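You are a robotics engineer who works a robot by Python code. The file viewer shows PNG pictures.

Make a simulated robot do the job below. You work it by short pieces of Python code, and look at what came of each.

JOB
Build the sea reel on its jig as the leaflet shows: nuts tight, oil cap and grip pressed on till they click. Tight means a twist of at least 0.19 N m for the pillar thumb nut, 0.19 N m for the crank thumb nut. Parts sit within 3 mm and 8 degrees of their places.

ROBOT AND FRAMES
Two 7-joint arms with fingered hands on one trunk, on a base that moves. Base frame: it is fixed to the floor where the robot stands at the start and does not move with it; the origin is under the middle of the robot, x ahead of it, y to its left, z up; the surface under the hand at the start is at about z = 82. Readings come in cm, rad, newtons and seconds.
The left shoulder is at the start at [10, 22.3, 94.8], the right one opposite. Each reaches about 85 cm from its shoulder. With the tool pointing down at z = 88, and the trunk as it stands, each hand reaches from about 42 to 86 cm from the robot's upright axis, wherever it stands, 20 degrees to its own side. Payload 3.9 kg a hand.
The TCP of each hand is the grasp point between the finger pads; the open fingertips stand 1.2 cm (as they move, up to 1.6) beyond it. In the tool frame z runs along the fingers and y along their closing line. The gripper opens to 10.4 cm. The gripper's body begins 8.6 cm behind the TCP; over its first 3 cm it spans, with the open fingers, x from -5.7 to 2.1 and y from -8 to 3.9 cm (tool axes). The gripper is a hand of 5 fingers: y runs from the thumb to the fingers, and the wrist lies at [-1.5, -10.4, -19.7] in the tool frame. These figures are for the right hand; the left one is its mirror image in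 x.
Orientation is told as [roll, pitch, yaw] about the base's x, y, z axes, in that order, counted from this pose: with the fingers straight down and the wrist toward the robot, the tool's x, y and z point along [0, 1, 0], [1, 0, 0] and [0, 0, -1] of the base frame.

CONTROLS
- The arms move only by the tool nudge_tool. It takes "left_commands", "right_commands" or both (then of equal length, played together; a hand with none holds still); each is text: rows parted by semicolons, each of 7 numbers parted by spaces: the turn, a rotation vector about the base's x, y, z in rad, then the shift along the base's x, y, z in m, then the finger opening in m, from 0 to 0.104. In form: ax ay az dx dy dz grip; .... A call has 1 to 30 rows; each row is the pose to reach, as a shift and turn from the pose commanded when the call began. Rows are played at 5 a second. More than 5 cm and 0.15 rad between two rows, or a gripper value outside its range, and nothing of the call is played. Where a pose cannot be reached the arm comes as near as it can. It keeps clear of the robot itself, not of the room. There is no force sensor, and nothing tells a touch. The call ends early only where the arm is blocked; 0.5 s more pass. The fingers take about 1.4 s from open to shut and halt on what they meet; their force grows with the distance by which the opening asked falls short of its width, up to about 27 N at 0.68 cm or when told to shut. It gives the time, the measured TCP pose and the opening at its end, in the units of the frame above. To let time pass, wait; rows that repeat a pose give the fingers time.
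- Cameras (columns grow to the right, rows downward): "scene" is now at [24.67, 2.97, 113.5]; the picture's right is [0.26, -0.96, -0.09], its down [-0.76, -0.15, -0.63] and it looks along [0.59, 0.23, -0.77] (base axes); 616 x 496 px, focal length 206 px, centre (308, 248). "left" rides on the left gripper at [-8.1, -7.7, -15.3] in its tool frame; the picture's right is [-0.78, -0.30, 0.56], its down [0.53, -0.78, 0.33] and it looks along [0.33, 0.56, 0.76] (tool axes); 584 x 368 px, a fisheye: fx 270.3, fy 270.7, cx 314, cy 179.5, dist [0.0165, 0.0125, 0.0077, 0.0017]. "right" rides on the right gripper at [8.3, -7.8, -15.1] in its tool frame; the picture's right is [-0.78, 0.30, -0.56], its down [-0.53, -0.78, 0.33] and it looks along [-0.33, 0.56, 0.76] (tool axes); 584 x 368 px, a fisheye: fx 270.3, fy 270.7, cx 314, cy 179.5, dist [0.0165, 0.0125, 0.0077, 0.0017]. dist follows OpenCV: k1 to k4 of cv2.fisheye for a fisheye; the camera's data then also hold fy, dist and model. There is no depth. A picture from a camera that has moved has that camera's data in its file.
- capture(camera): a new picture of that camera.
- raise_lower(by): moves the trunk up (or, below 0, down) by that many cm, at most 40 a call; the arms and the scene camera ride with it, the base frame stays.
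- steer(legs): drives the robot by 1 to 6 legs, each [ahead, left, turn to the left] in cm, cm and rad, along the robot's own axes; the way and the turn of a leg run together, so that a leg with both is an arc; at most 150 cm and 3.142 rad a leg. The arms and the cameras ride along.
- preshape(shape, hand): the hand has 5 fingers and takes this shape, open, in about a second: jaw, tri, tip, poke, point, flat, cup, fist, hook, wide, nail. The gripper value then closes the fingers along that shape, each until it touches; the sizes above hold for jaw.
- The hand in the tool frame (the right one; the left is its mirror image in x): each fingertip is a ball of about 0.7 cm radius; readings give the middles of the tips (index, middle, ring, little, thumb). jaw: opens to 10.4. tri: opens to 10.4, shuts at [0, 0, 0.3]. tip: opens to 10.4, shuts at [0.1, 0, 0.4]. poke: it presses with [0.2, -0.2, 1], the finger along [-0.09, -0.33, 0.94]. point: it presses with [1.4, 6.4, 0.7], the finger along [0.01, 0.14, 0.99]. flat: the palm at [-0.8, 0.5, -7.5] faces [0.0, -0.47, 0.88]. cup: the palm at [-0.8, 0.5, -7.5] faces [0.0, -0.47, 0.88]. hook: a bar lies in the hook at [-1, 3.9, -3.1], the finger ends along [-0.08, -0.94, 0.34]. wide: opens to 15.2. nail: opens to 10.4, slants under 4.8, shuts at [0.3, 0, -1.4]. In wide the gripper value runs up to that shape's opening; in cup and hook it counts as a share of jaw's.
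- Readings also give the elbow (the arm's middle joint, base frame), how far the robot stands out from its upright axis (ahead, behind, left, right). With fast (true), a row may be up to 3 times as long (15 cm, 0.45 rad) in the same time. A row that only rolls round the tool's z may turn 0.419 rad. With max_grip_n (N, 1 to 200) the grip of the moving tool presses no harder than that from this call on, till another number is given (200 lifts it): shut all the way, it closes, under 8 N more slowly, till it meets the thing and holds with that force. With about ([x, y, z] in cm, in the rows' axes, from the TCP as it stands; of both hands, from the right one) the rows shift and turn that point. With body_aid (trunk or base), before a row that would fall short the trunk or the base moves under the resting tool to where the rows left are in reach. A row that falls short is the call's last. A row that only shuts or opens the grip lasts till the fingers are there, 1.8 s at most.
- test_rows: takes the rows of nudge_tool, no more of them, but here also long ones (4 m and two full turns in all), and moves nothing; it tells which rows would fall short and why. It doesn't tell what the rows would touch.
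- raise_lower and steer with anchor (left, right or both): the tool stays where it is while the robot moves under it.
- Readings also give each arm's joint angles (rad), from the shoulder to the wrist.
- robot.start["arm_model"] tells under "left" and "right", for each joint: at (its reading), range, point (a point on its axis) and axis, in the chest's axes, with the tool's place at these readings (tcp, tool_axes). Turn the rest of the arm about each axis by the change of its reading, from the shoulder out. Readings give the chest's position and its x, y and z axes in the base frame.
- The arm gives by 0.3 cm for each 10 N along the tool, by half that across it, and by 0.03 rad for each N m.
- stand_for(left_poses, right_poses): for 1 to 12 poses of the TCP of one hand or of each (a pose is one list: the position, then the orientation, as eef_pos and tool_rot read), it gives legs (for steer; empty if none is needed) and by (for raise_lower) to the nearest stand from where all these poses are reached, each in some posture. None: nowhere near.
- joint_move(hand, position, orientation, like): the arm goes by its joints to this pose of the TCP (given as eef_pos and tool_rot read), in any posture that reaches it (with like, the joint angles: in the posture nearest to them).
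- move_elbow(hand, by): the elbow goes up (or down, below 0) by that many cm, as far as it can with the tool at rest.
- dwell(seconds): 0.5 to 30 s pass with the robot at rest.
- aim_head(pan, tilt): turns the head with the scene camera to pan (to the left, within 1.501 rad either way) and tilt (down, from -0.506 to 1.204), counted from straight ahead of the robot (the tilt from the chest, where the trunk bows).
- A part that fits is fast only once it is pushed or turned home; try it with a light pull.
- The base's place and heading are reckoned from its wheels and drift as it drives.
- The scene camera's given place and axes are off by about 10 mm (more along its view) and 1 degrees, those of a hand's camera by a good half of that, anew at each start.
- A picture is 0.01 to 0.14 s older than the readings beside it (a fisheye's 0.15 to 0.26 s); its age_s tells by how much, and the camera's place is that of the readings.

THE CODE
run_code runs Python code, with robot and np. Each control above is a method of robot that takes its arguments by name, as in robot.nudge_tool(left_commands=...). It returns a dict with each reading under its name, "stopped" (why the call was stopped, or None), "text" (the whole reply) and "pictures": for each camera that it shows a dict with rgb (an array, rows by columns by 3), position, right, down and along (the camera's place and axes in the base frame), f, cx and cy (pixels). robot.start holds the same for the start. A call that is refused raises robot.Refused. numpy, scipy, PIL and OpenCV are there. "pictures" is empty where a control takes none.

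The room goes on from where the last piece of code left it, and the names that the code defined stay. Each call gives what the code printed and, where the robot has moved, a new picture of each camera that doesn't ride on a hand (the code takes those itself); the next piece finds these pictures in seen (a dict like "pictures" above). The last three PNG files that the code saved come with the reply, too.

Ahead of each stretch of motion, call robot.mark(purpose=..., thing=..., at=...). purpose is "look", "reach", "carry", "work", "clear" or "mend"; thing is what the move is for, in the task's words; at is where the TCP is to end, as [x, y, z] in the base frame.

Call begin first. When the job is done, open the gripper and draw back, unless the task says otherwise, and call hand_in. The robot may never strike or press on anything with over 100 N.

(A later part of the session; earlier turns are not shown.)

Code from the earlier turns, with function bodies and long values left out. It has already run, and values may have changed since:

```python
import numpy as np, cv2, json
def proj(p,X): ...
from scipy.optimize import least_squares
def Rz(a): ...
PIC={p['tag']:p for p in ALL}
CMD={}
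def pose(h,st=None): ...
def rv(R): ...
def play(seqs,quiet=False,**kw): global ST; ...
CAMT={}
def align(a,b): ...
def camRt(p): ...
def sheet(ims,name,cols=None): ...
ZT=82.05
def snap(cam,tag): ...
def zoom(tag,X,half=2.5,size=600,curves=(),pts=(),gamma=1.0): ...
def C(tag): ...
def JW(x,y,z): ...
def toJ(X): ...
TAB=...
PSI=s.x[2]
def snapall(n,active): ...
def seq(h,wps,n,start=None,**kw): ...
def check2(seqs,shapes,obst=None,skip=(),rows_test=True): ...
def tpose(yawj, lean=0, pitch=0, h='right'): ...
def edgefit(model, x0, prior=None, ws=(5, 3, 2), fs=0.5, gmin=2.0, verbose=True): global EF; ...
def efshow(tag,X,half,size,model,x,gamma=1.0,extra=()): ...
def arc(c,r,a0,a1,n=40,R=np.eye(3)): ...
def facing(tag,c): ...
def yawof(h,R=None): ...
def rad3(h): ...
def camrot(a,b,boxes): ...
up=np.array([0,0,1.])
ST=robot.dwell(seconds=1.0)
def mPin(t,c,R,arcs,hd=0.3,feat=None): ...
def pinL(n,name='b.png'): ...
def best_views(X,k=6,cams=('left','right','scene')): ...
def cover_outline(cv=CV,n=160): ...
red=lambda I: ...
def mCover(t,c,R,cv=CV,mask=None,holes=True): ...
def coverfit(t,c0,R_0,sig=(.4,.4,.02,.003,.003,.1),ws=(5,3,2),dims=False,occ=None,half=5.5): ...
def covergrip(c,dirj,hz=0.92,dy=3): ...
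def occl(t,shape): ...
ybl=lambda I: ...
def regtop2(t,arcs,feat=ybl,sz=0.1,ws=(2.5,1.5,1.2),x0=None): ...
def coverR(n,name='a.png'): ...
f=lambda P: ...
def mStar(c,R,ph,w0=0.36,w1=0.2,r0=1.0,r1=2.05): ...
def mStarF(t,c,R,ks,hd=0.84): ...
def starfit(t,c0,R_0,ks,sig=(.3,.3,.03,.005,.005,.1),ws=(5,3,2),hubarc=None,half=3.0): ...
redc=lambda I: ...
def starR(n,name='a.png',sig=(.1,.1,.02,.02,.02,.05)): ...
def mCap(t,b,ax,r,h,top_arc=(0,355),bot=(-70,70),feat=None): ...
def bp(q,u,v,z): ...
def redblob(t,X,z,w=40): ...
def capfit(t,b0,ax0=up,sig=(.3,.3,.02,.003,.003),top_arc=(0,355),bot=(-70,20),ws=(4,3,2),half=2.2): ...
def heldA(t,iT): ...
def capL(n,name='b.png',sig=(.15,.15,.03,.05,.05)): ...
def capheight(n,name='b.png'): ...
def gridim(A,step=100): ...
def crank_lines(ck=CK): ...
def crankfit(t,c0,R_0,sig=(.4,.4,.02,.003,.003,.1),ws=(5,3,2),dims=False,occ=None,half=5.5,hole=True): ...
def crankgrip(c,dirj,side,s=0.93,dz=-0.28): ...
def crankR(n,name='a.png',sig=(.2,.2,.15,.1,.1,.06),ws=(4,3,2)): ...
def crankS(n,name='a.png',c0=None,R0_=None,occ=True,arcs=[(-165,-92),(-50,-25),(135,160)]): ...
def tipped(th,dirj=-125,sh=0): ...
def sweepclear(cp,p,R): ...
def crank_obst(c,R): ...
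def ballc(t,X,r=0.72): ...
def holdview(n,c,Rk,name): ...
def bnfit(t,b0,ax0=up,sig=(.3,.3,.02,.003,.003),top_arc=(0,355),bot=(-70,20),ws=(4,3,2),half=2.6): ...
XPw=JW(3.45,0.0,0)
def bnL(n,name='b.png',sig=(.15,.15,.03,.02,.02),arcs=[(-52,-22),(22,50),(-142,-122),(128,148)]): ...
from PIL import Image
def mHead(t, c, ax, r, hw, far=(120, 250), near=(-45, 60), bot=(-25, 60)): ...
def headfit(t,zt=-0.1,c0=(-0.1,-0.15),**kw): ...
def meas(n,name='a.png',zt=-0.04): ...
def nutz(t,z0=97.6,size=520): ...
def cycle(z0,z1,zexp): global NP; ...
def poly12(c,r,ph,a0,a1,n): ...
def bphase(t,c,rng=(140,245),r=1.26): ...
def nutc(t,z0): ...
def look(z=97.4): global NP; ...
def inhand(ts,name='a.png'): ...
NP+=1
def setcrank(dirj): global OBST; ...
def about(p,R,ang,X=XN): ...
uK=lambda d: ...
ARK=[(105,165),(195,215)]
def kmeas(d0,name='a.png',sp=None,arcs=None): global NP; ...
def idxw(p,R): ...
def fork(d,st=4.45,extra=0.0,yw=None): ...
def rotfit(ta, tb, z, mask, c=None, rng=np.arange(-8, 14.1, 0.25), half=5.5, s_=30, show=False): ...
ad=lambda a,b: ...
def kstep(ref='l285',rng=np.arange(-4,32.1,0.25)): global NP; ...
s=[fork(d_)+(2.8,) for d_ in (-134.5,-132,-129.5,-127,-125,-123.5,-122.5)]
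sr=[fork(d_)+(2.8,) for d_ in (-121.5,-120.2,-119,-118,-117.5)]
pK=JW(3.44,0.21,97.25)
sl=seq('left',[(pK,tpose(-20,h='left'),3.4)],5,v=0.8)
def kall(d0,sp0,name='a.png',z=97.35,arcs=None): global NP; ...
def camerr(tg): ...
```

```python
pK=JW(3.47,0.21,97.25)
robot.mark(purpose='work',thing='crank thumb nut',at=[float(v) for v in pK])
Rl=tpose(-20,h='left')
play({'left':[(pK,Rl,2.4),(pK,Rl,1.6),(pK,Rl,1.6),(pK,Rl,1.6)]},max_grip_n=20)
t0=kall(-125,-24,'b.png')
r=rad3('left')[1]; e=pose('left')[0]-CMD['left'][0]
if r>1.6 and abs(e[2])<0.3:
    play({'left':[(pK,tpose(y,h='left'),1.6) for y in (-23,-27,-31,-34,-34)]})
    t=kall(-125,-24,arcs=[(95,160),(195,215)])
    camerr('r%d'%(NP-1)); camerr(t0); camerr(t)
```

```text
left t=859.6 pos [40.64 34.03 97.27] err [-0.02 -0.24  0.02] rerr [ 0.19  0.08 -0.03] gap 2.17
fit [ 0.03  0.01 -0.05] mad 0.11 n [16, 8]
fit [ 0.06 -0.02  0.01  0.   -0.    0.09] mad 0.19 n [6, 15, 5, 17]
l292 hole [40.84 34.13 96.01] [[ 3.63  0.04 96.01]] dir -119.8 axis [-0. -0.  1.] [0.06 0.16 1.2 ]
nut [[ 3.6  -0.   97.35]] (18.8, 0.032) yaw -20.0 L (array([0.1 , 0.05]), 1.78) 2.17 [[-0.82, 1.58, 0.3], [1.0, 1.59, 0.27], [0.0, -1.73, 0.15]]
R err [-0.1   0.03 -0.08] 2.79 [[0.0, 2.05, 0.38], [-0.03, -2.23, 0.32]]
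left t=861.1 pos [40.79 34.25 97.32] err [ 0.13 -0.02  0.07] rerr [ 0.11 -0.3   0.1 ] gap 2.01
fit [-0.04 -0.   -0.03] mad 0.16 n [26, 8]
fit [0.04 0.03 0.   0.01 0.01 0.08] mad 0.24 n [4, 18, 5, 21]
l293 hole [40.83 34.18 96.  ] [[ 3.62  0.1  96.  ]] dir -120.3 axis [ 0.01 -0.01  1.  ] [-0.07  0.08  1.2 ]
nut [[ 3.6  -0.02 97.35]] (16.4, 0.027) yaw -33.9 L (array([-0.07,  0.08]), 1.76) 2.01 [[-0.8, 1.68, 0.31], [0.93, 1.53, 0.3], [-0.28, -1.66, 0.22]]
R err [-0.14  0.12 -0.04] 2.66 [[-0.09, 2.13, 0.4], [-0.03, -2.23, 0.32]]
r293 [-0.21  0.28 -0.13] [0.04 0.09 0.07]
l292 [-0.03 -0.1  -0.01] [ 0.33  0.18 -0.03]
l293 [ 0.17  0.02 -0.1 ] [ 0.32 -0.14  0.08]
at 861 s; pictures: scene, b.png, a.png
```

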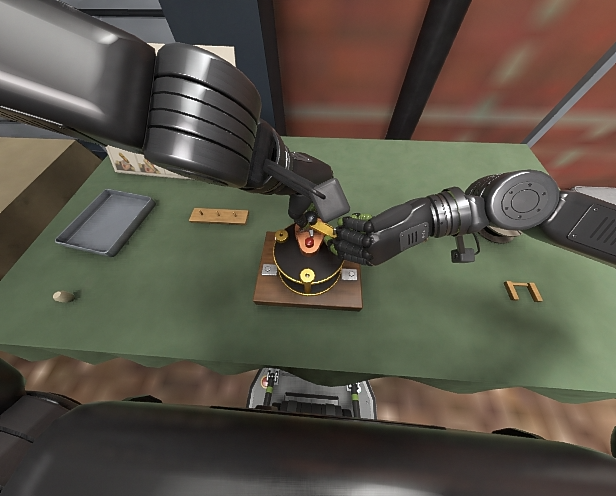

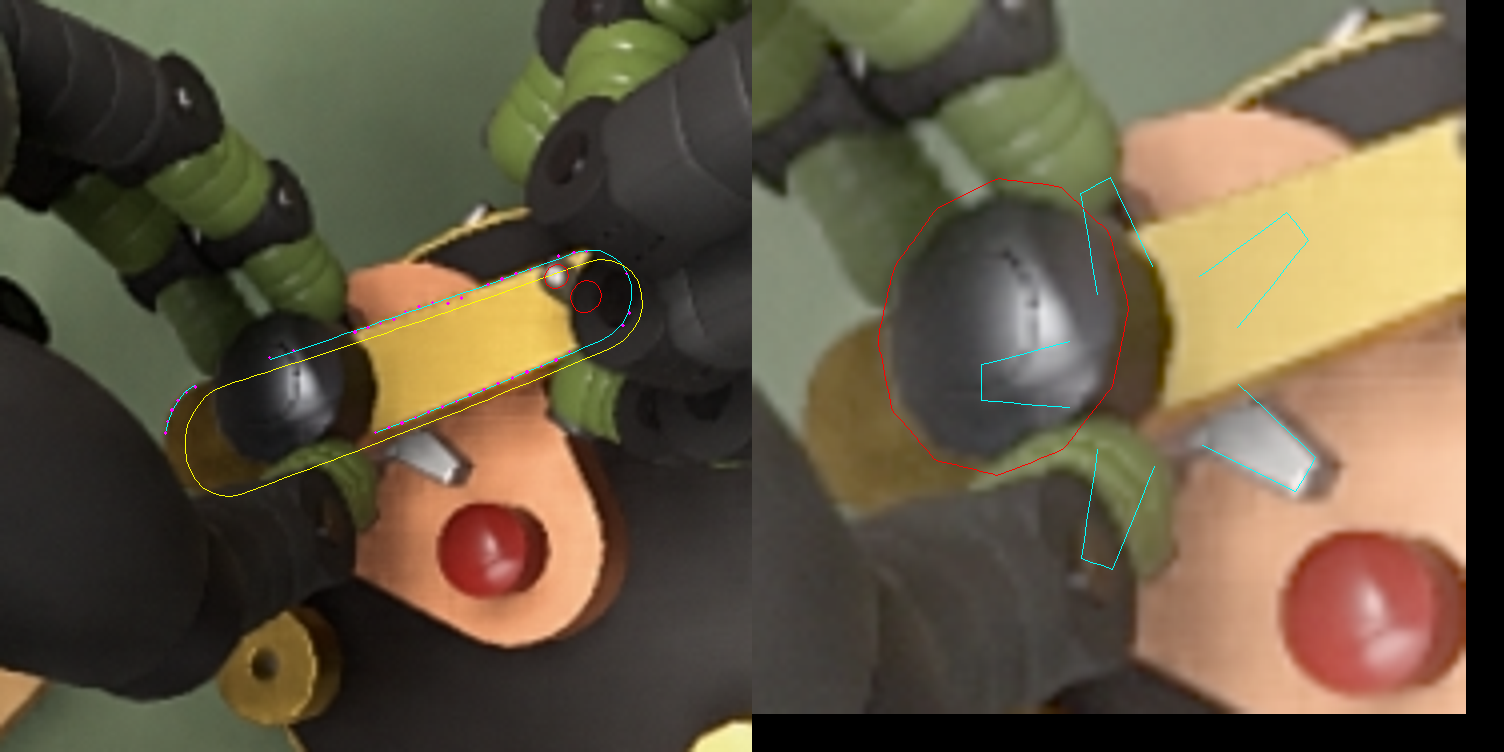

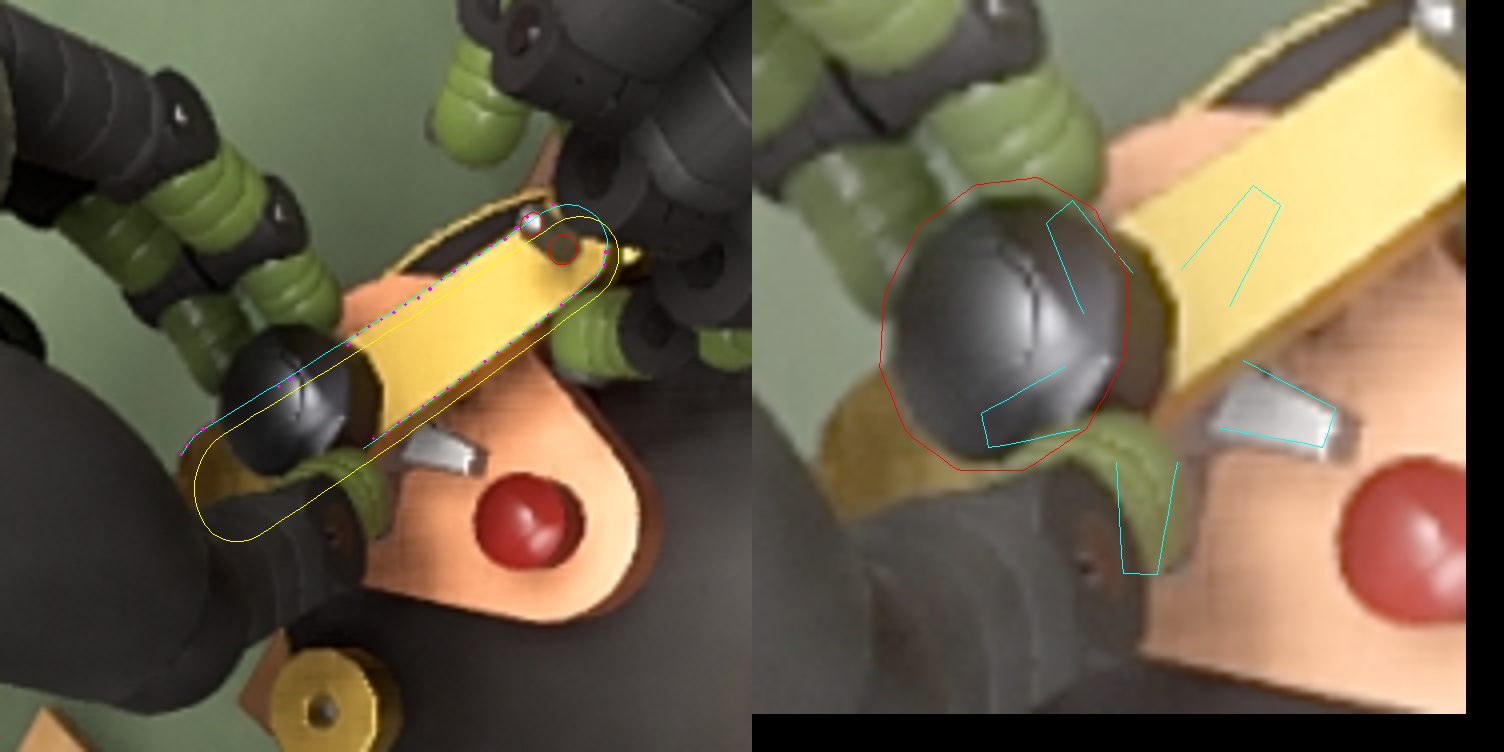

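```python
play({'left':[(pK,tpose(y,h='left'),1.6) for y in (-37,-41,-44,-46,-46)]})
t=kall(-121,-24,arcs=[(95,160),(195,215)]); camerr('r%d'%(NP-1)); camerr(t)
Image.fromarray(PIC[t]['rgb']).resize((1168,736),Image.LANCZOS).save('b.png')
```

```text
left t=862.6 pos [40.8  34.22 97.32] err [ 0.14 -0.05  0.07] rerr [ 0.13 -0.31  0.19] gap 2.04
fit [ 0.04 -0.06 -0.09] mad 0.15 n [26, 8]
fit [ 0.06 -0.01  0.01 -0.   -0.01  0.  ] mad 0.20 n [19, 11, 10, 9]
l294 hole [40.85 34.14 96.01] [[ 3.64  0.06 96.01]] dir -120.9 axis [-0.01  0.    1.  ] [-0.04  0.08  1.22]
nut [[ 3.62 -0.02 97.35]] (3.4, 0.018) yaw -45.8 L (array([-0.12,  0.08]), 1.79) 2.04 [[-0.9, 1.69, 0.28], [0.93, 1.53, 0.3], [-0.24, -1.71, 0.18]]
R err [-0.14  0.13 -0.03] 2.96 [[-0.01, 2.18, 0.41], [-0.03, -2.23, 0.32]]
r294 [-0.21  0.28 -0.13] [0.04 0.08 0.06]
l294 [0.08 0.08 0.05] [ 0.17 -0.26  0.23]
at 863 s; pictures: scene, a.png, b.png
```

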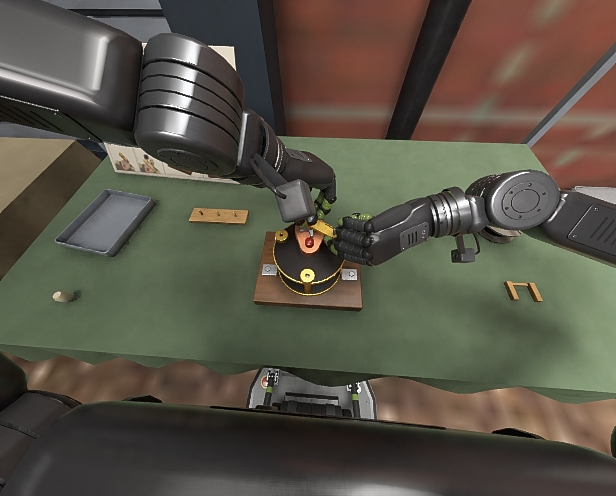

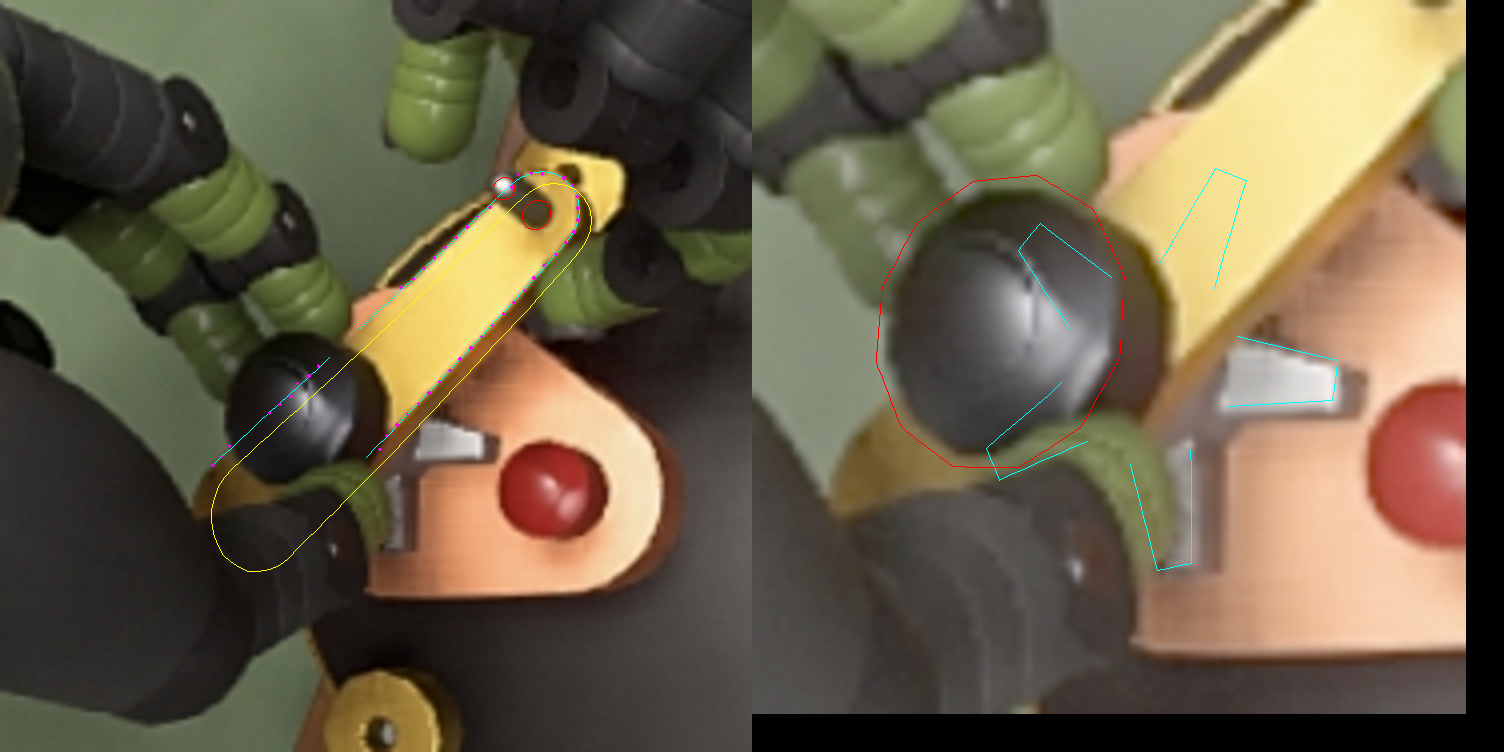

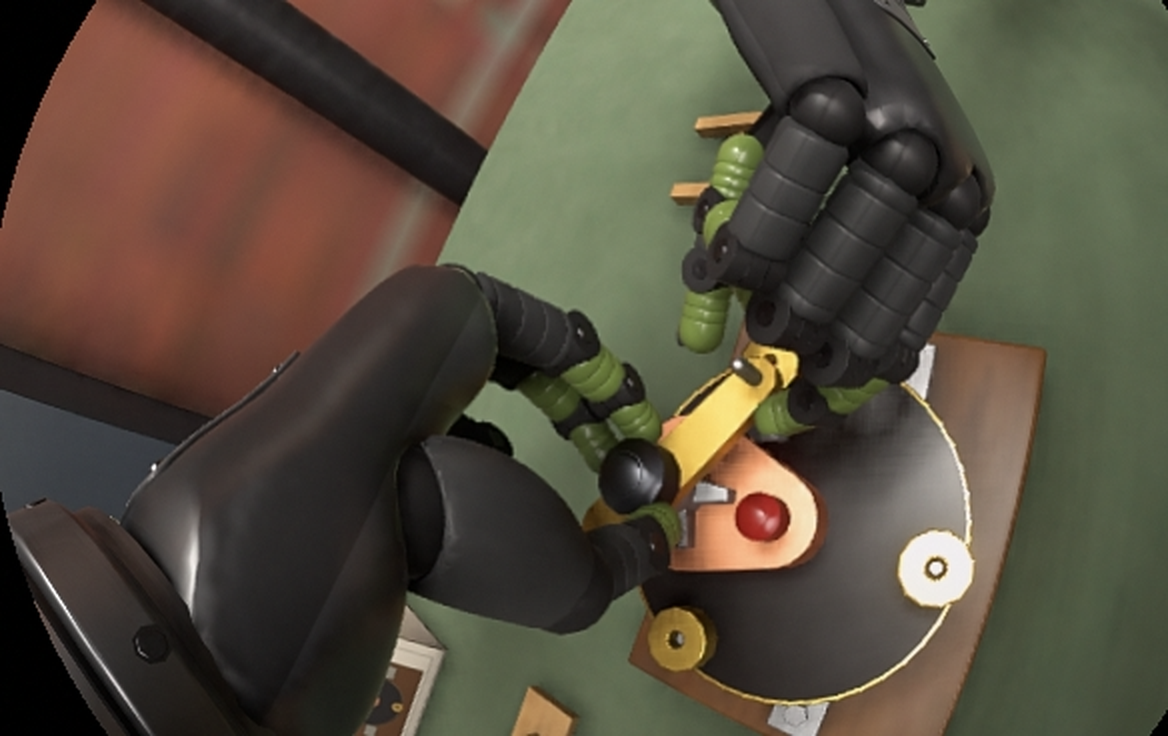

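```python
def tstep(y1,g=1.6,arcs=[(95,160),(195,240)],**kw):
    y0=yawof('left'); y0=y0-360*round((y0-y1)/360)
    play({'left':[(pK,tpose(y0+(y1-y0)*a,h='left'),g) for a in (0.25,0.58,0.85,1,1)]},**kw)
    t=kall(-121,-24,arcs=arcs); camerr('r%d'%(NP-1)); camerr(t); return t
t=tstep(-58)
```

```text
left t=864.1 pos [40.81 34.41 97.25] err [0.15 0.14 0.  ] rerr [ 0.32 -0.1   0.38] gap 2.05
fit [-0.05 -0.2  -0.07] mad 0.12 n [26, 18]
fit [-0.02 -0.05  0.    0.    0.    0.  ] mad 0.21 n [20, 9, 11, 7]
l295 hole [40.77 34.1  96.  ] [[ 3.55  0.02 96.  ]] dir -121.0 axis [ 0. -0.  1.] [-0.15  0.04  1.18]
nut [[ 3.55 -0.04 97.35]] (25.2, 0.02) yaw -57.6 L (array([-0.12,  0.11]), 1.77) 2.05 [[-0.9, 1.69, 0.28], [0.93, 1.53, 0.3], [-0.07, -1.66, 0.25]]
R err [-0.12  0.12 -0.03] 2.78 [[-0.01, 2.18, 0.41], [-0.03, -2.23, 0.32]]
r295 [-0.19  0.28 -0.13] [0.04 0.1  0.06]
l295 [ 0.37  0.11 -0.01] [ 0.29 -0.07  0.43]
at 864 s; pictures: scene, a.png
```

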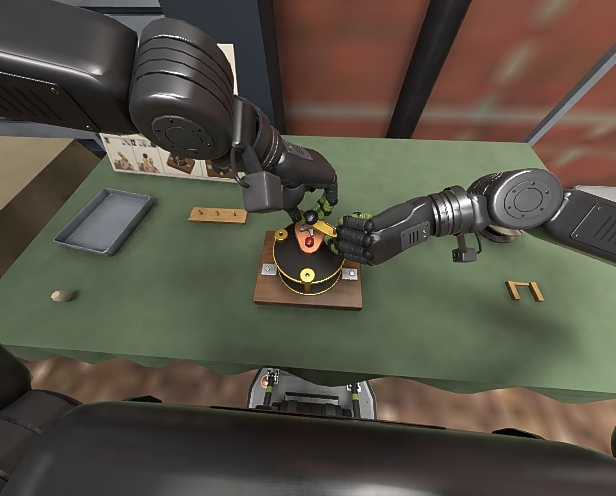

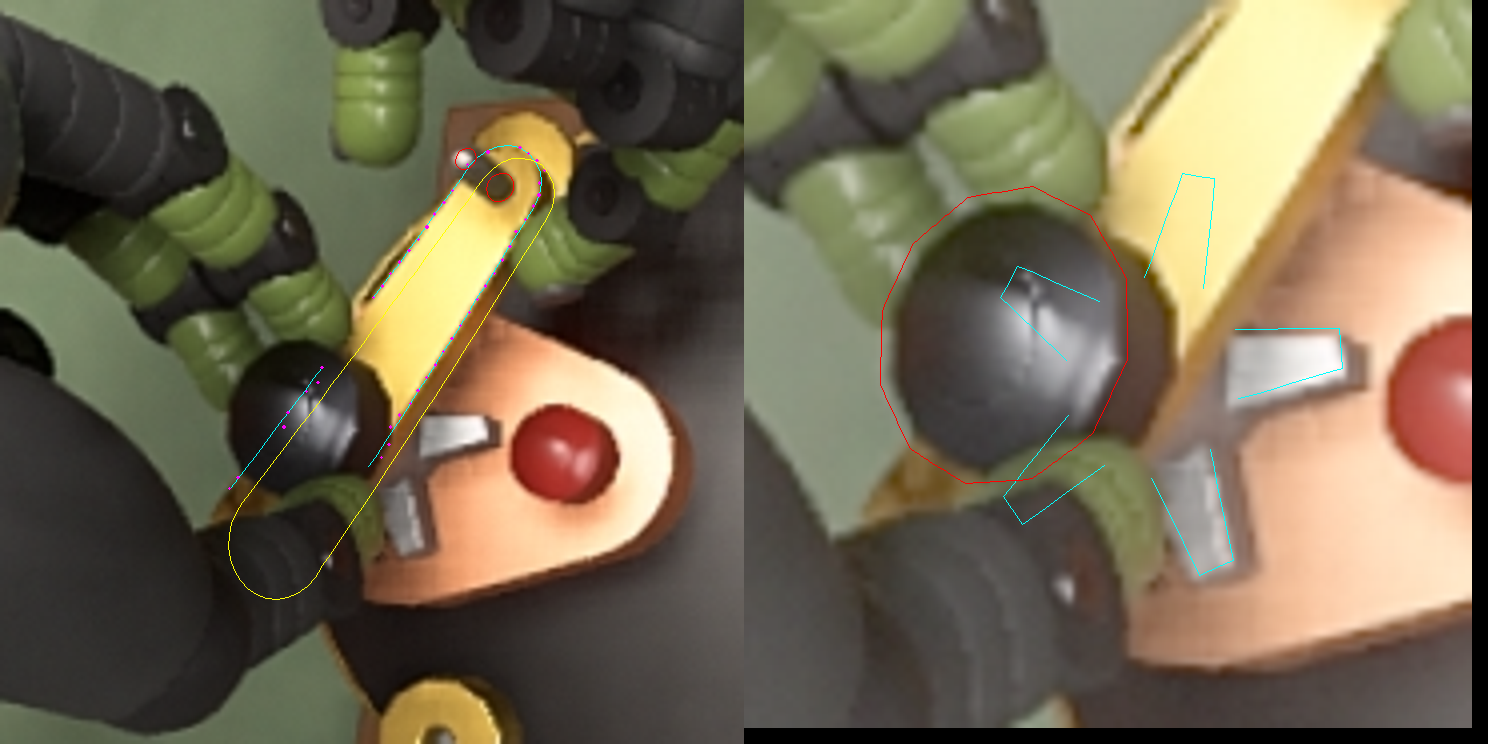

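```python
t=tstep(-69)
Image.fromarray(PIC[t]['rgb']).resize((1168,736),Image.LANCZOS).save('b.png')
```

```text
left t=865.3 pos [40.84 34.42 97.25] err [0.18 0.15 0.  ] rerr [-0.03 -0.28  0.27] gap 2.02
fit [-0.01 -0.18 -0.07] mad 0.11 n [26, 18]
fit [ 0.01  0.01  0.   -0.   -0.01 -0.01] mad 0.22 n [18, 10, 9, 10]
l296 hole [40.8  34.16 96.  ] [[ 3.59  0.08 96.  ]] dir -121.4 axis [-0.  0.  1.] [-0.11 -0.01  1.15]
nut [[ 3.54 -0.08 97.35]] (21.6, 0.02) yaw -68.7 L (array([-0.12,  0.11]), 1.76) 2.02 [[-0.9, 1.69, 0.28], [0.93, 1.53, 0.3], [0.26, -1.61, 0.2]]
R err [-0.11  0.15 -0.06] 2.89 [[-0.01, 2.18, 0.41], [-0.03, -2.23, 0.32]]
r296 [-0.18  0.32 -0.15] [0.01 0.13 0.1 ]
l296 [ 0.34  0.07 -0.06] [ 0.27 -0.31  0.32]
at 865 s; pictures: scene, a.png, b.png
```

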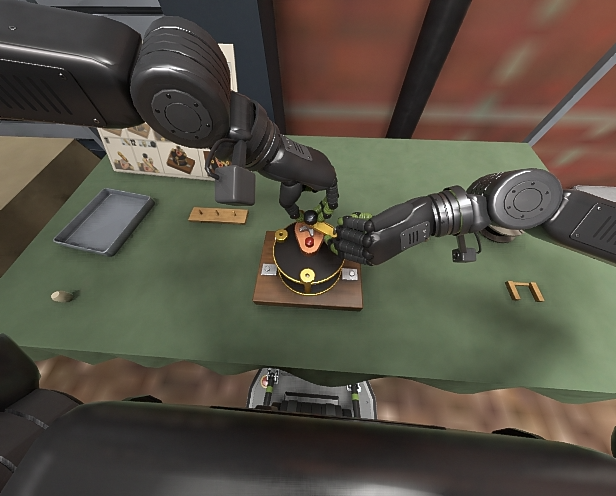

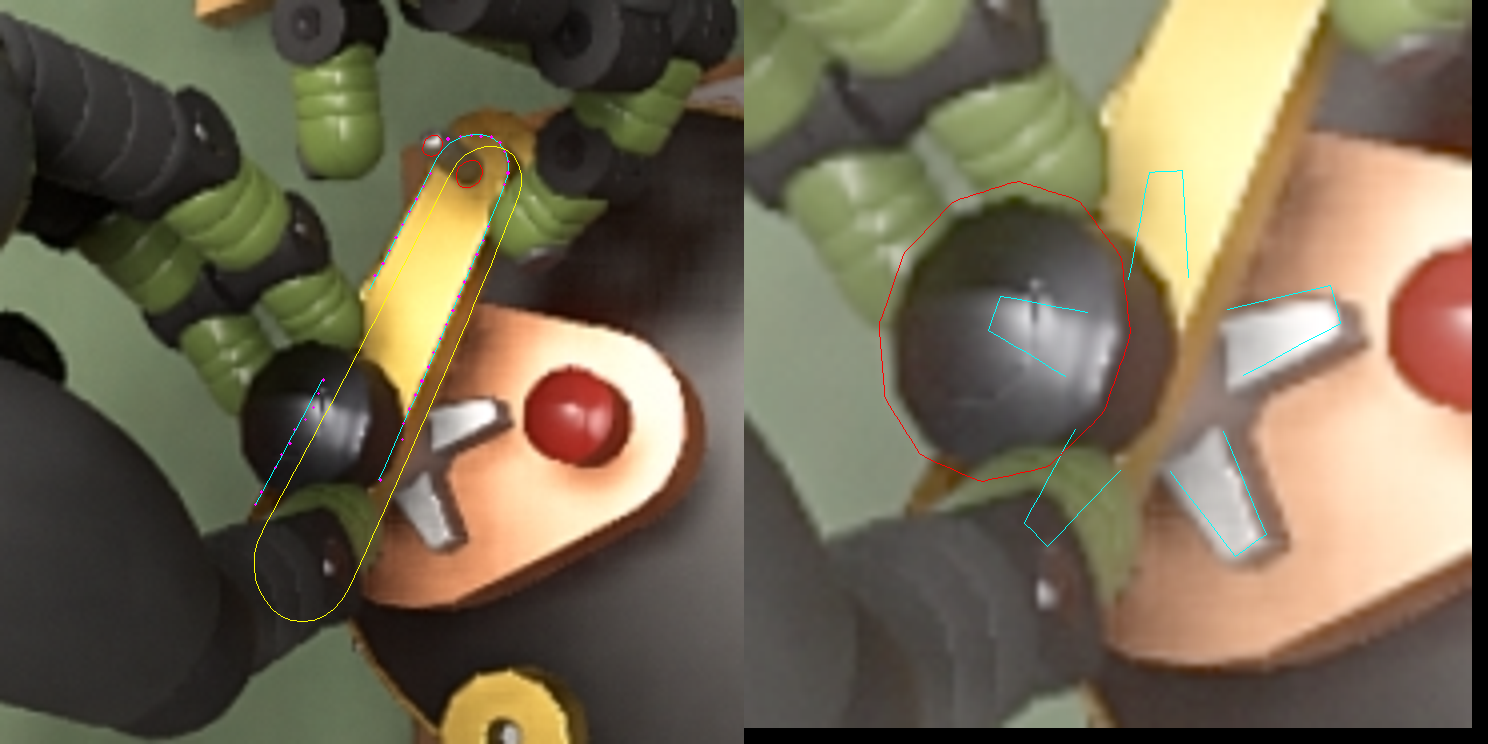

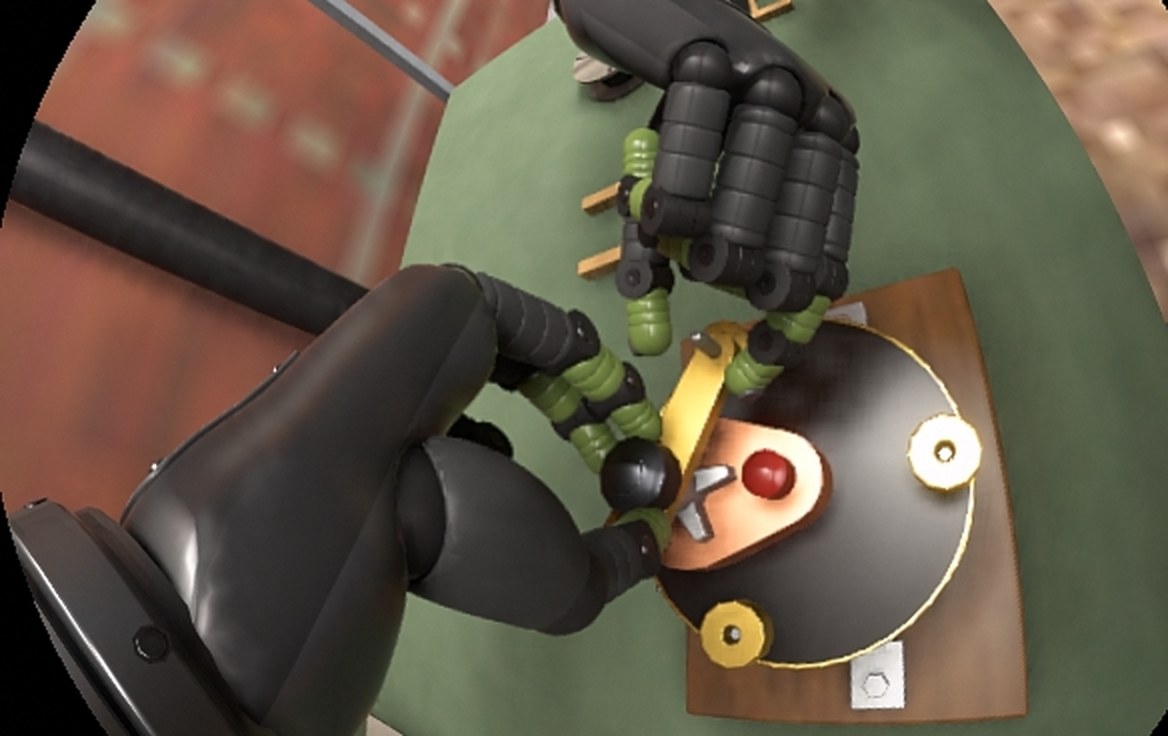

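```python
ta=t; snap('left',ta+'b')
robot.mark(purpose='clear',thing='crank thumb nut',at=[float(v) for v in pK])
play({'left':[(pK,CMD['left'][1],3.4)]*3})
t=kall(-121,-25,arcs=[(95,160),(195,240)]); camerr('r%d'%(NP-1)); camerr(t)
bx=[(45,3,205,128),(530,3,572,70)]
for a_ in (ta,ta+'b'):
    w,k=camrot(a_,t,bx); print('spring-back deg',w,k,'twist N m',round(abs(np.radians(w[2]))/0.03,2))
```

```text
left t=867.4 pos [40.82 34.14 97.23] err [ 0.16 -0.13 -0.02] rerr [ 0.07 -0.23  0.04] gap 3.61
fit [-0.07 -0.1  -0.09] mad 0.15 n [26, 18]
fit [ 0.01  0.06 -0.   -0.   -0.    0.01] mad 0.24 n [21, 9, 9, 8]
l297 hole [40.8  34.21 96.  ] [[ 3.6   0.13 96.  ]] dir -120.3 axis [-0.  0.  1.] [ 0.09 -0.11  1.08]
nut [[ 3.54 -0.03 97.35]] (24.8, 0.023) yaw -69.0 L (array([0.12, 0.04]), 2.52) 3.61 [[-0.9, 2.34, 0.35], [0.97, 2.41, 0.36], [0.04, -2.48, 0.18]]
R err [-0.12  0.08 -0.04] 2.81 [[-0.01, 2.18, 0.41], [-0.03, -2.23, 0.32]]
r297 [-0.19  0.24 -0.14] [0.06 0.11 0.07]
l297 [ 0.19 -0.09 -0.13] [ 0.13 -0.23  0.02]
spring-back deg [ 0.11  0.09 -0.84] 41 twist N m 0.49
spring-back deg [ 0.11  0.09 -0.83] 51 twist N m 0.48
at 867 s; pictures: scene, a.png
```

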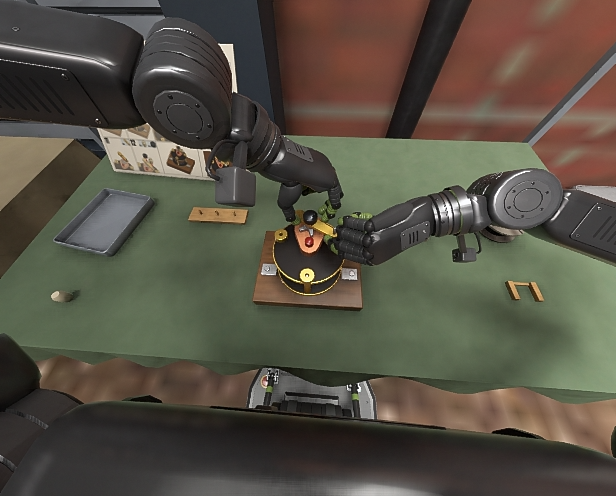

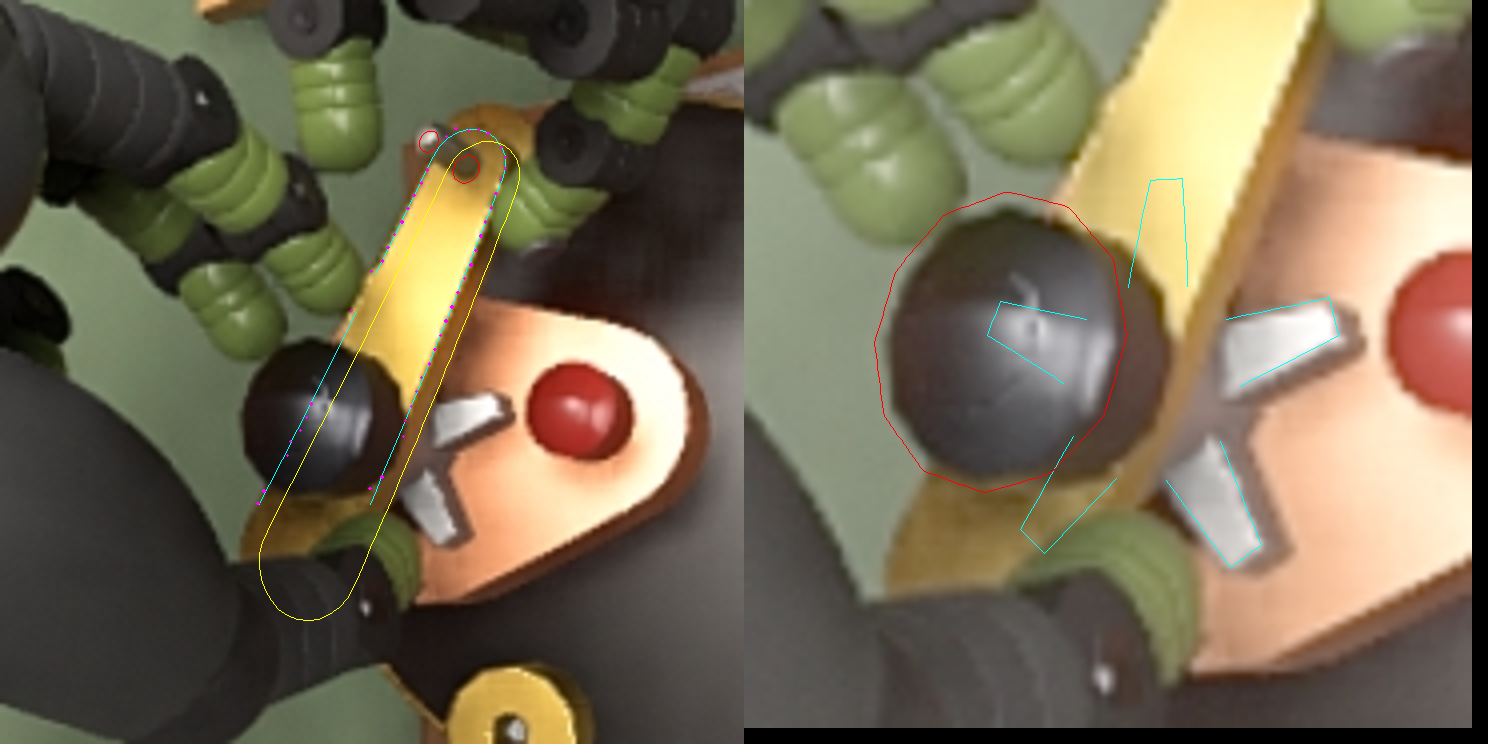

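```python
XG=np.array([19.15,82.6,83.4])
bv=best_views(XG,40); print(bv)
sel=[]
for b_ in bv:
    if not any(abs(b_[2]-s_[2])<4 and abs(b_[0]-s_[0])<4 for s_ in sel): sel.append(b_)
print(sel)
sheet([zoom(b_[1],XG,3.2,440,gamma=0.9) for b_ in sel[:9]]+[zoom('s%d'%(NP-1),XG,3.2,440)],'a.png',5)
print({k:v for k,v in TAB.items()} if isinstance(TAB,dict) else TAB)
```

```text
[(16.9, 'l144', 58), (19.7, 'l142', 63), (20.3, 'l145', 63), (59.1, 'l185', 25), (59.1, 'l187', 24), (59.2, 'l189', 24), (59.2, 'l191', 24), (59.2, 'l196', 24), (59.3, 'l197', 24), (60.5, 'r37', 17), (60.6, 'l192', 24), (60.6, 'r36', 17), (60.7, 'l188', 24), (60.8, 'l186', 24), (60.8, 'l190', 24), (60.8, 'r35', 18), (60.9, 'l184', 24), (61.0, 'l183', 24), (61.1, 'r38', 18), (64.0, 'l129', 22), (64.5, 'l125', 22), (64.5, 'l133', 22), (64.5, 'l135', 22), (64.5, 'l137', 22), (64.6, 'l121', 22), (64.6, 'l127', 22), (64.6, 'l131', 22), (64.7, 'l123', 22), (64.7, 'l215', 21), (65.5, 'l214', 23), (65.8, 'l212', 24), (65.8, 'l213', 23), (66.1, 'l216', 24), (67.0, 'r225', 23), (67.2, 'r224', 23), (67.4, 'l274', 26), (67.4, 'r223', 23), (67.5, 'l273', 26), (67.7, 'l272', 26), (67.9, 'l271', 26)]
[(16.9, 'l144', 58), (19.7, 'l142', 63), (59.1, 'l185', 25), (60.5, 'r37', 17), (64.0, 'l129', 22), (67.4, 'l274', 26)]
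{'spool2': ((59.65, -9.5), 4.7, 86.5), 'rack1': ((47.7, 56), 2.2, 85), 'rack2': ((47, 60.5), 2.2, 85), 'rack3': ((46.3, 64.9), 2.2, 85), 'prest': ((55, 12.1), 5.5, 83.3), 'gripiv': ((19.15, 82.6), 1.2, 85.1), 'tray0': ((30.4, np.float64(80.0)), 1.0, 84.5), 'tray1': ((30.4, np.float64(82.0)), 1.0, 84.5), 'tray2': ((30.4, np.float64(84.0)), 1.0, 84.5), 'tray3': ((30.4, np.float64(86.0)), 1.0, 84.5), 'tray4': ((30.4, np.float64(88.0)), 1.0, 84.5), 'tray5': ((30.4, np.float64(90.0)), 1.0, 84.5), 'tray6': ((30.4, np.float64(92.0)), 1.0, 84.5), 'tray7': ((30.4, np.float64(94.0)), 1.0, 84.5), 'tray8': ((30.4, np.float64(96.0)), 1.0, 84.5), 'tray9': ((30.4, np.float64(98.0)), 1.0, 84.5), 'crk0': ((42.3, -9), 2.3, 83.1), 'crk1': ((42.65, -11), 2.3, 83.1), 'crk2': ((43.0, -13), 2.3, 83.1), 'crk3': ((43.349999999999994, -15), 2.3, 83.1), 'crk4': ((43.699999999999996, -17), 2.3, 83.1), 'leaf0': ((np.float64(61.53588126014647), np.float64(58.420577060724995)), 1.2, 120), 'leaf1': ((np.float64(61.31320607812107), np.float64(60.444952528549415)), 1.2, 120), 'leaf2': ((np.float64(61.09053089609567), np.float64(62.46932799637384)), 1.2, 120), 'leaf3': ((np.float64(60.86785571407028), np.float64(64.49370346419826)), 1.2, 120), 'leaf4': ((np.float64(60.64518053204488), np.float64(66.51807893202269)), 1.2, 120), 'leaf5': ((np.float64(60.422505350019485), np.float64(68.54245439984712)), 1.2, 120), 'leaf6': ((np.float64(60.19983016799409), np.float64(70.56682986767153)), 1.2, 120), 'leaf7': ((np.float64(59.97715498596869), np.float64(72.59120533549596)), 1.2, 120), 'leaf8': ((np.float64(59.7544798039433), np.float64(74.61558080332038)), 1.2, 120), 'leaf9': ((np.float64(59.5318046219179), np.float64(76.6399562711448)), 1.2, 120), 'leaf10': ((np.float64(59.3091294398925), np.float64(78.66433173896922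)), 1.2, 120), 'leaf11': ((np.float64(59.0864542578671), np.float64(80.68870720679365)), 1.2, 120), 'leaf12': ((np.float64(58.863779075841705), np.float64(82.71308267461808)), 1.2, 120), 'leaf13': ((np.float64(58.64110389381631), np.float64(84.7374581424425)), 1.2, 120), 'leaf14': ((np.float64(58.41842871179092), np.float64(86.76183361026692)), 1.2, 120), 'leaf15': ((np.float64(58.19575352976552), np.float64(88.78620907809133)), 1.2, 120), 'leaf16': ((np.float64(57.97307834774012), np.float64(90.81058454591576)), 1.2, 120), 'leaf17': ((np.float64(57.75040316571472), np.float64(92.83496001374019)), 1.2, 120), 'leaf18': ((np.float64(57.527727983689324), np.float64(94.85933548156461)), 1.2, 120), 'leaf19': ((np.float64(57.30505280166393), np.float64(96.88371094938904)), 1.2, 120), 'leaf20': ((np.float64(57.082377619638535), np.float64(98.90808641721347)), 1.2, 120), 'leaf21': ((np.float64(56.85970243761314), np.float64(100.93246188503788)), 1.2, 120)}
at 867 s; pictures: none, as the robot has not moved
```

View /workdir/runs/start0/a.png

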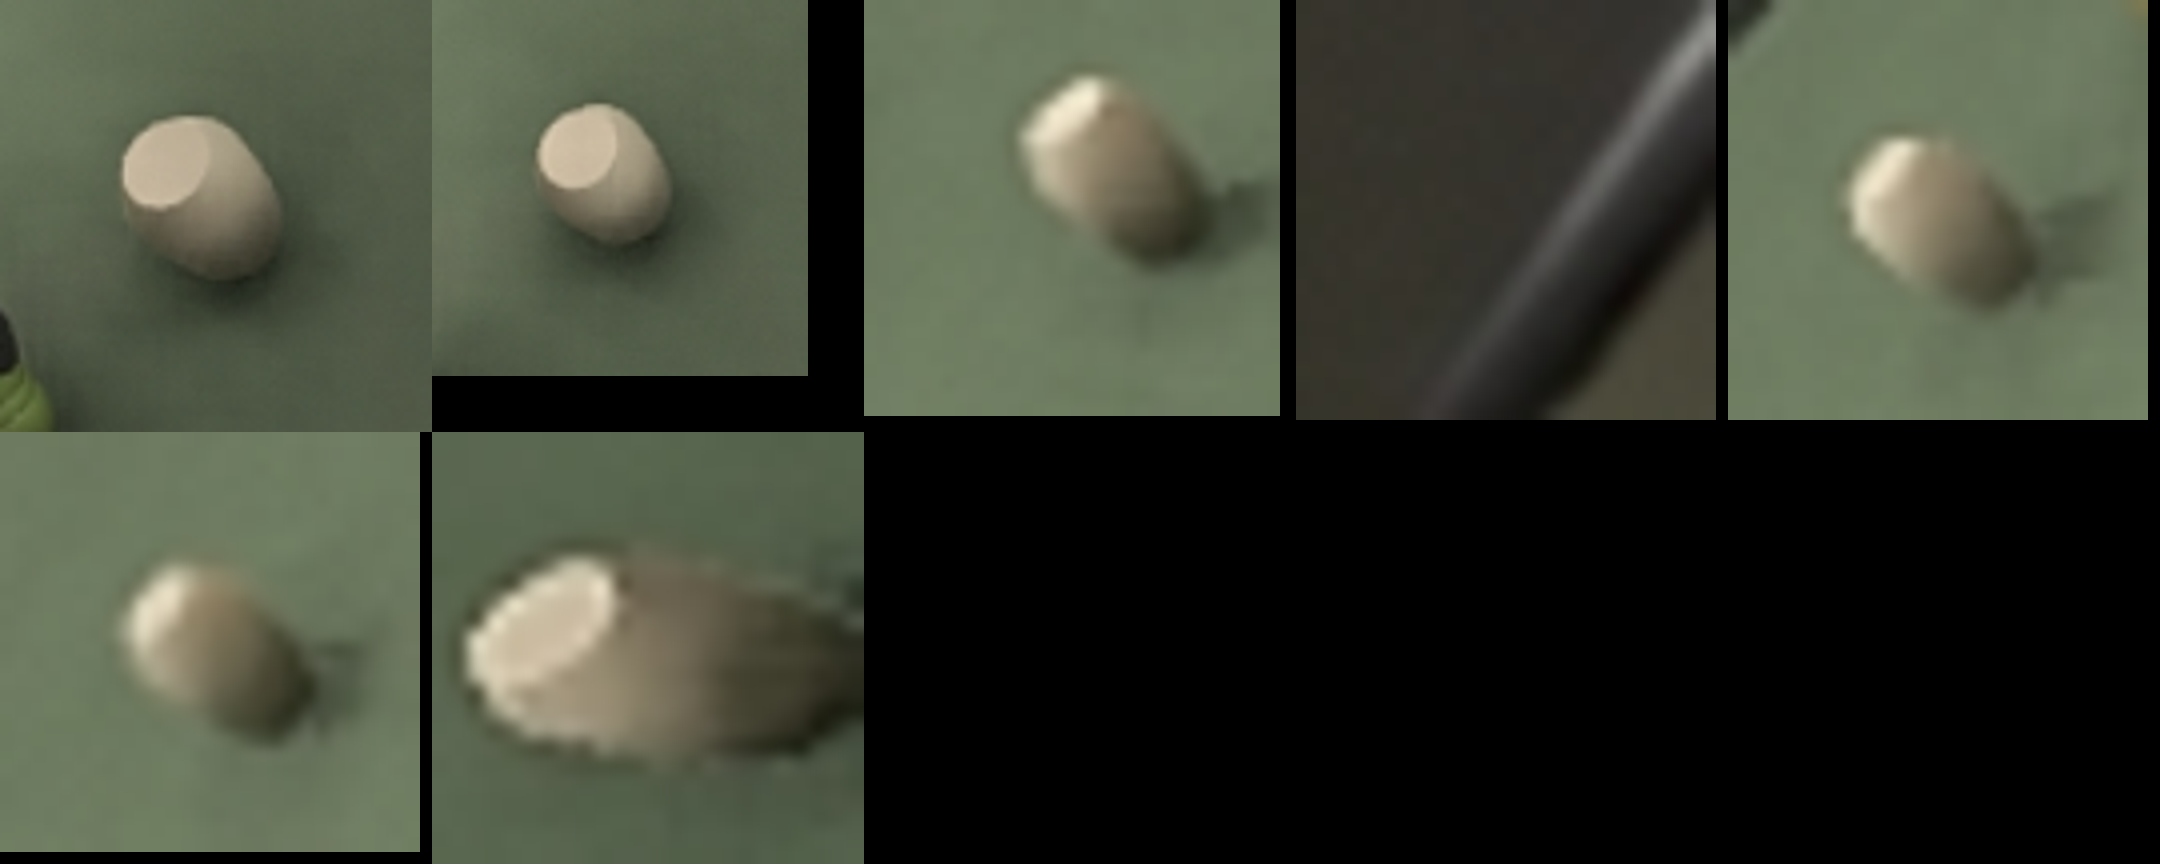

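```python
GP=dict(H=2.95,r=[0.62,0.95,1.0,0.73])
def gprof(gp):
    co=np.polyfit(np.linspace(0,gp['H'],4),gp['r'],3); return np.poly1d(co)
def gsil(t,b,ax,gp,s):
    P=gprof(gp); r=P(s); dr=P.deriv()(s); d=C(t)['position']-b; hc=d@ax; e1=d-hc*ax; rho=np.linalg.norm(e1); e1=e1/rho; e2=np.cross(ax,e1)
    cph=(r+dr*(hc-s))/rho; ok=np.abs(cph)<0.97; cph=np.clip(cph,-0.999,0.999); sph=np.sqrt(1-cph**2)
    return [b+s[:,None]*ax+r[:,None]*(cph[:,None]*e1+sg*sph[:,None]*e2) for sg in (1,-1)],ok,np.degrees(np.arccos(cph))
def mGrip(t,b,ax,gp,srange=None,toparc=(0,355),bot=True,sides=(0,1)):
    s=np.linspace(*(srange or (0.25,gp['H']-0.3)),18); S,ok,ph=gsil(t,b,ax,gp,s); R=align(up,ax); a=facing(t,b)
    o=[(t,S[k],None,0) for k in sides]
    if toparc: o.append((t,arc(b+gp['H']*ax,gp['r'][3],a+toparc[0],a+toparc[1],30,R),None,0))
    if bot: o.append((t,arc(b,gp['r'][0],a-bot*1.0,a+bot*1.0,8,R),None,0))
    return o
ts=['l144','l142','l145','l185','l129','l274']
def mall(x):
    gp=dict(H=x[0],r=list(x[1:5])); o=[]
    for k,t in enumerate(ts):
        b=np.array([19.15,82.6,ZT])+x[5+3*k:8+3*k]
        o+=mGrip(t,b,up,gp,srange=(0.55,2.4) if k<3 else (0.2,2.75),bot=(False if k<3 else 60),toparc=((0,355) if k<3 else (100,260)))
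    return o
x0=np.r_[2.95,0.62,0.95,1.0,0.73,np.zeros(18)]
# rough start for each picture from the bright top face
for k,t in enumerate(ts):
    q=C(t); uv=proj(q,np.array([19.15,82.6,ZT+2.9]))[0]; w=int(1.6*q['f']/np.linalg.norm(q['position']-XG)); u0,v0=int(uv[0])-w,int(uv[1])-w
    I=q['rgb'][v0:v0+2*w+1,u0:u0+2*w+1].astype(float)[...,0]; m_=I>I.max()*0.88; vv,uu=np.nonzero(m_); tgt=np.array([uu.mean()+u0,vv.mean()+v0])
    s_=least_squares(lambda d:np.r_[proj(q,np.array([19.15,82.6,ZT+2.9])+d)[0]-tgt,d*np.array([.1,.1,.4])],np.zeros(3)); x0[5+3*k:8+3*k]=s_.x
x=edgefit(mall,x0,prior=lambda x:np.r_[(x[:5]-x0[:5])/np.array([.5,.2,.2,.2,.2]),x[5:]/np.tile([.6,.6,.15],6)],ws=(4,3,2,1.5),gmin=1)
GP=dict(H=x[0],r=list(x[1:5])); print(GP,np.round(gprof(GP)(np.arange(0,3.01,0.25)),2))
sheet([efshow(t,XG+x[5+3*k:8+3*k],2.4,560,mall,x) for k,t in enumerate(ts)],'a.png',3)
```

```text
fit [ 2.93  0.83  1.    1.06  0.71  0.07 -0.31  0.02  0.14 -0.29  0.    0.   -0.25  0.1   0.81  0.32  0.04 -0.05 -0.24 -0.08  0.02 -0.34 -0.1 ] mad 0.18 n [18, 17, 24, 18, 15, 27, 18, 16, 30, 18, 16, 30, 8, 16, 17, 30, 8, 18, 16, 30, 8]
{'H': np.float64(2.9288862424949373), 'r': [np.float64(0.8255584531978902), np.float64(1.000280481883686), np.float64(1.0577354861454986), np.float64(0.7097085676670994)]} [0.83 0.87 0.91 0.96 1.   1.04 1.06 1.07 1.05 1.01 0.93 0.82 0.66]
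at 867 s; pictures: a.png
```

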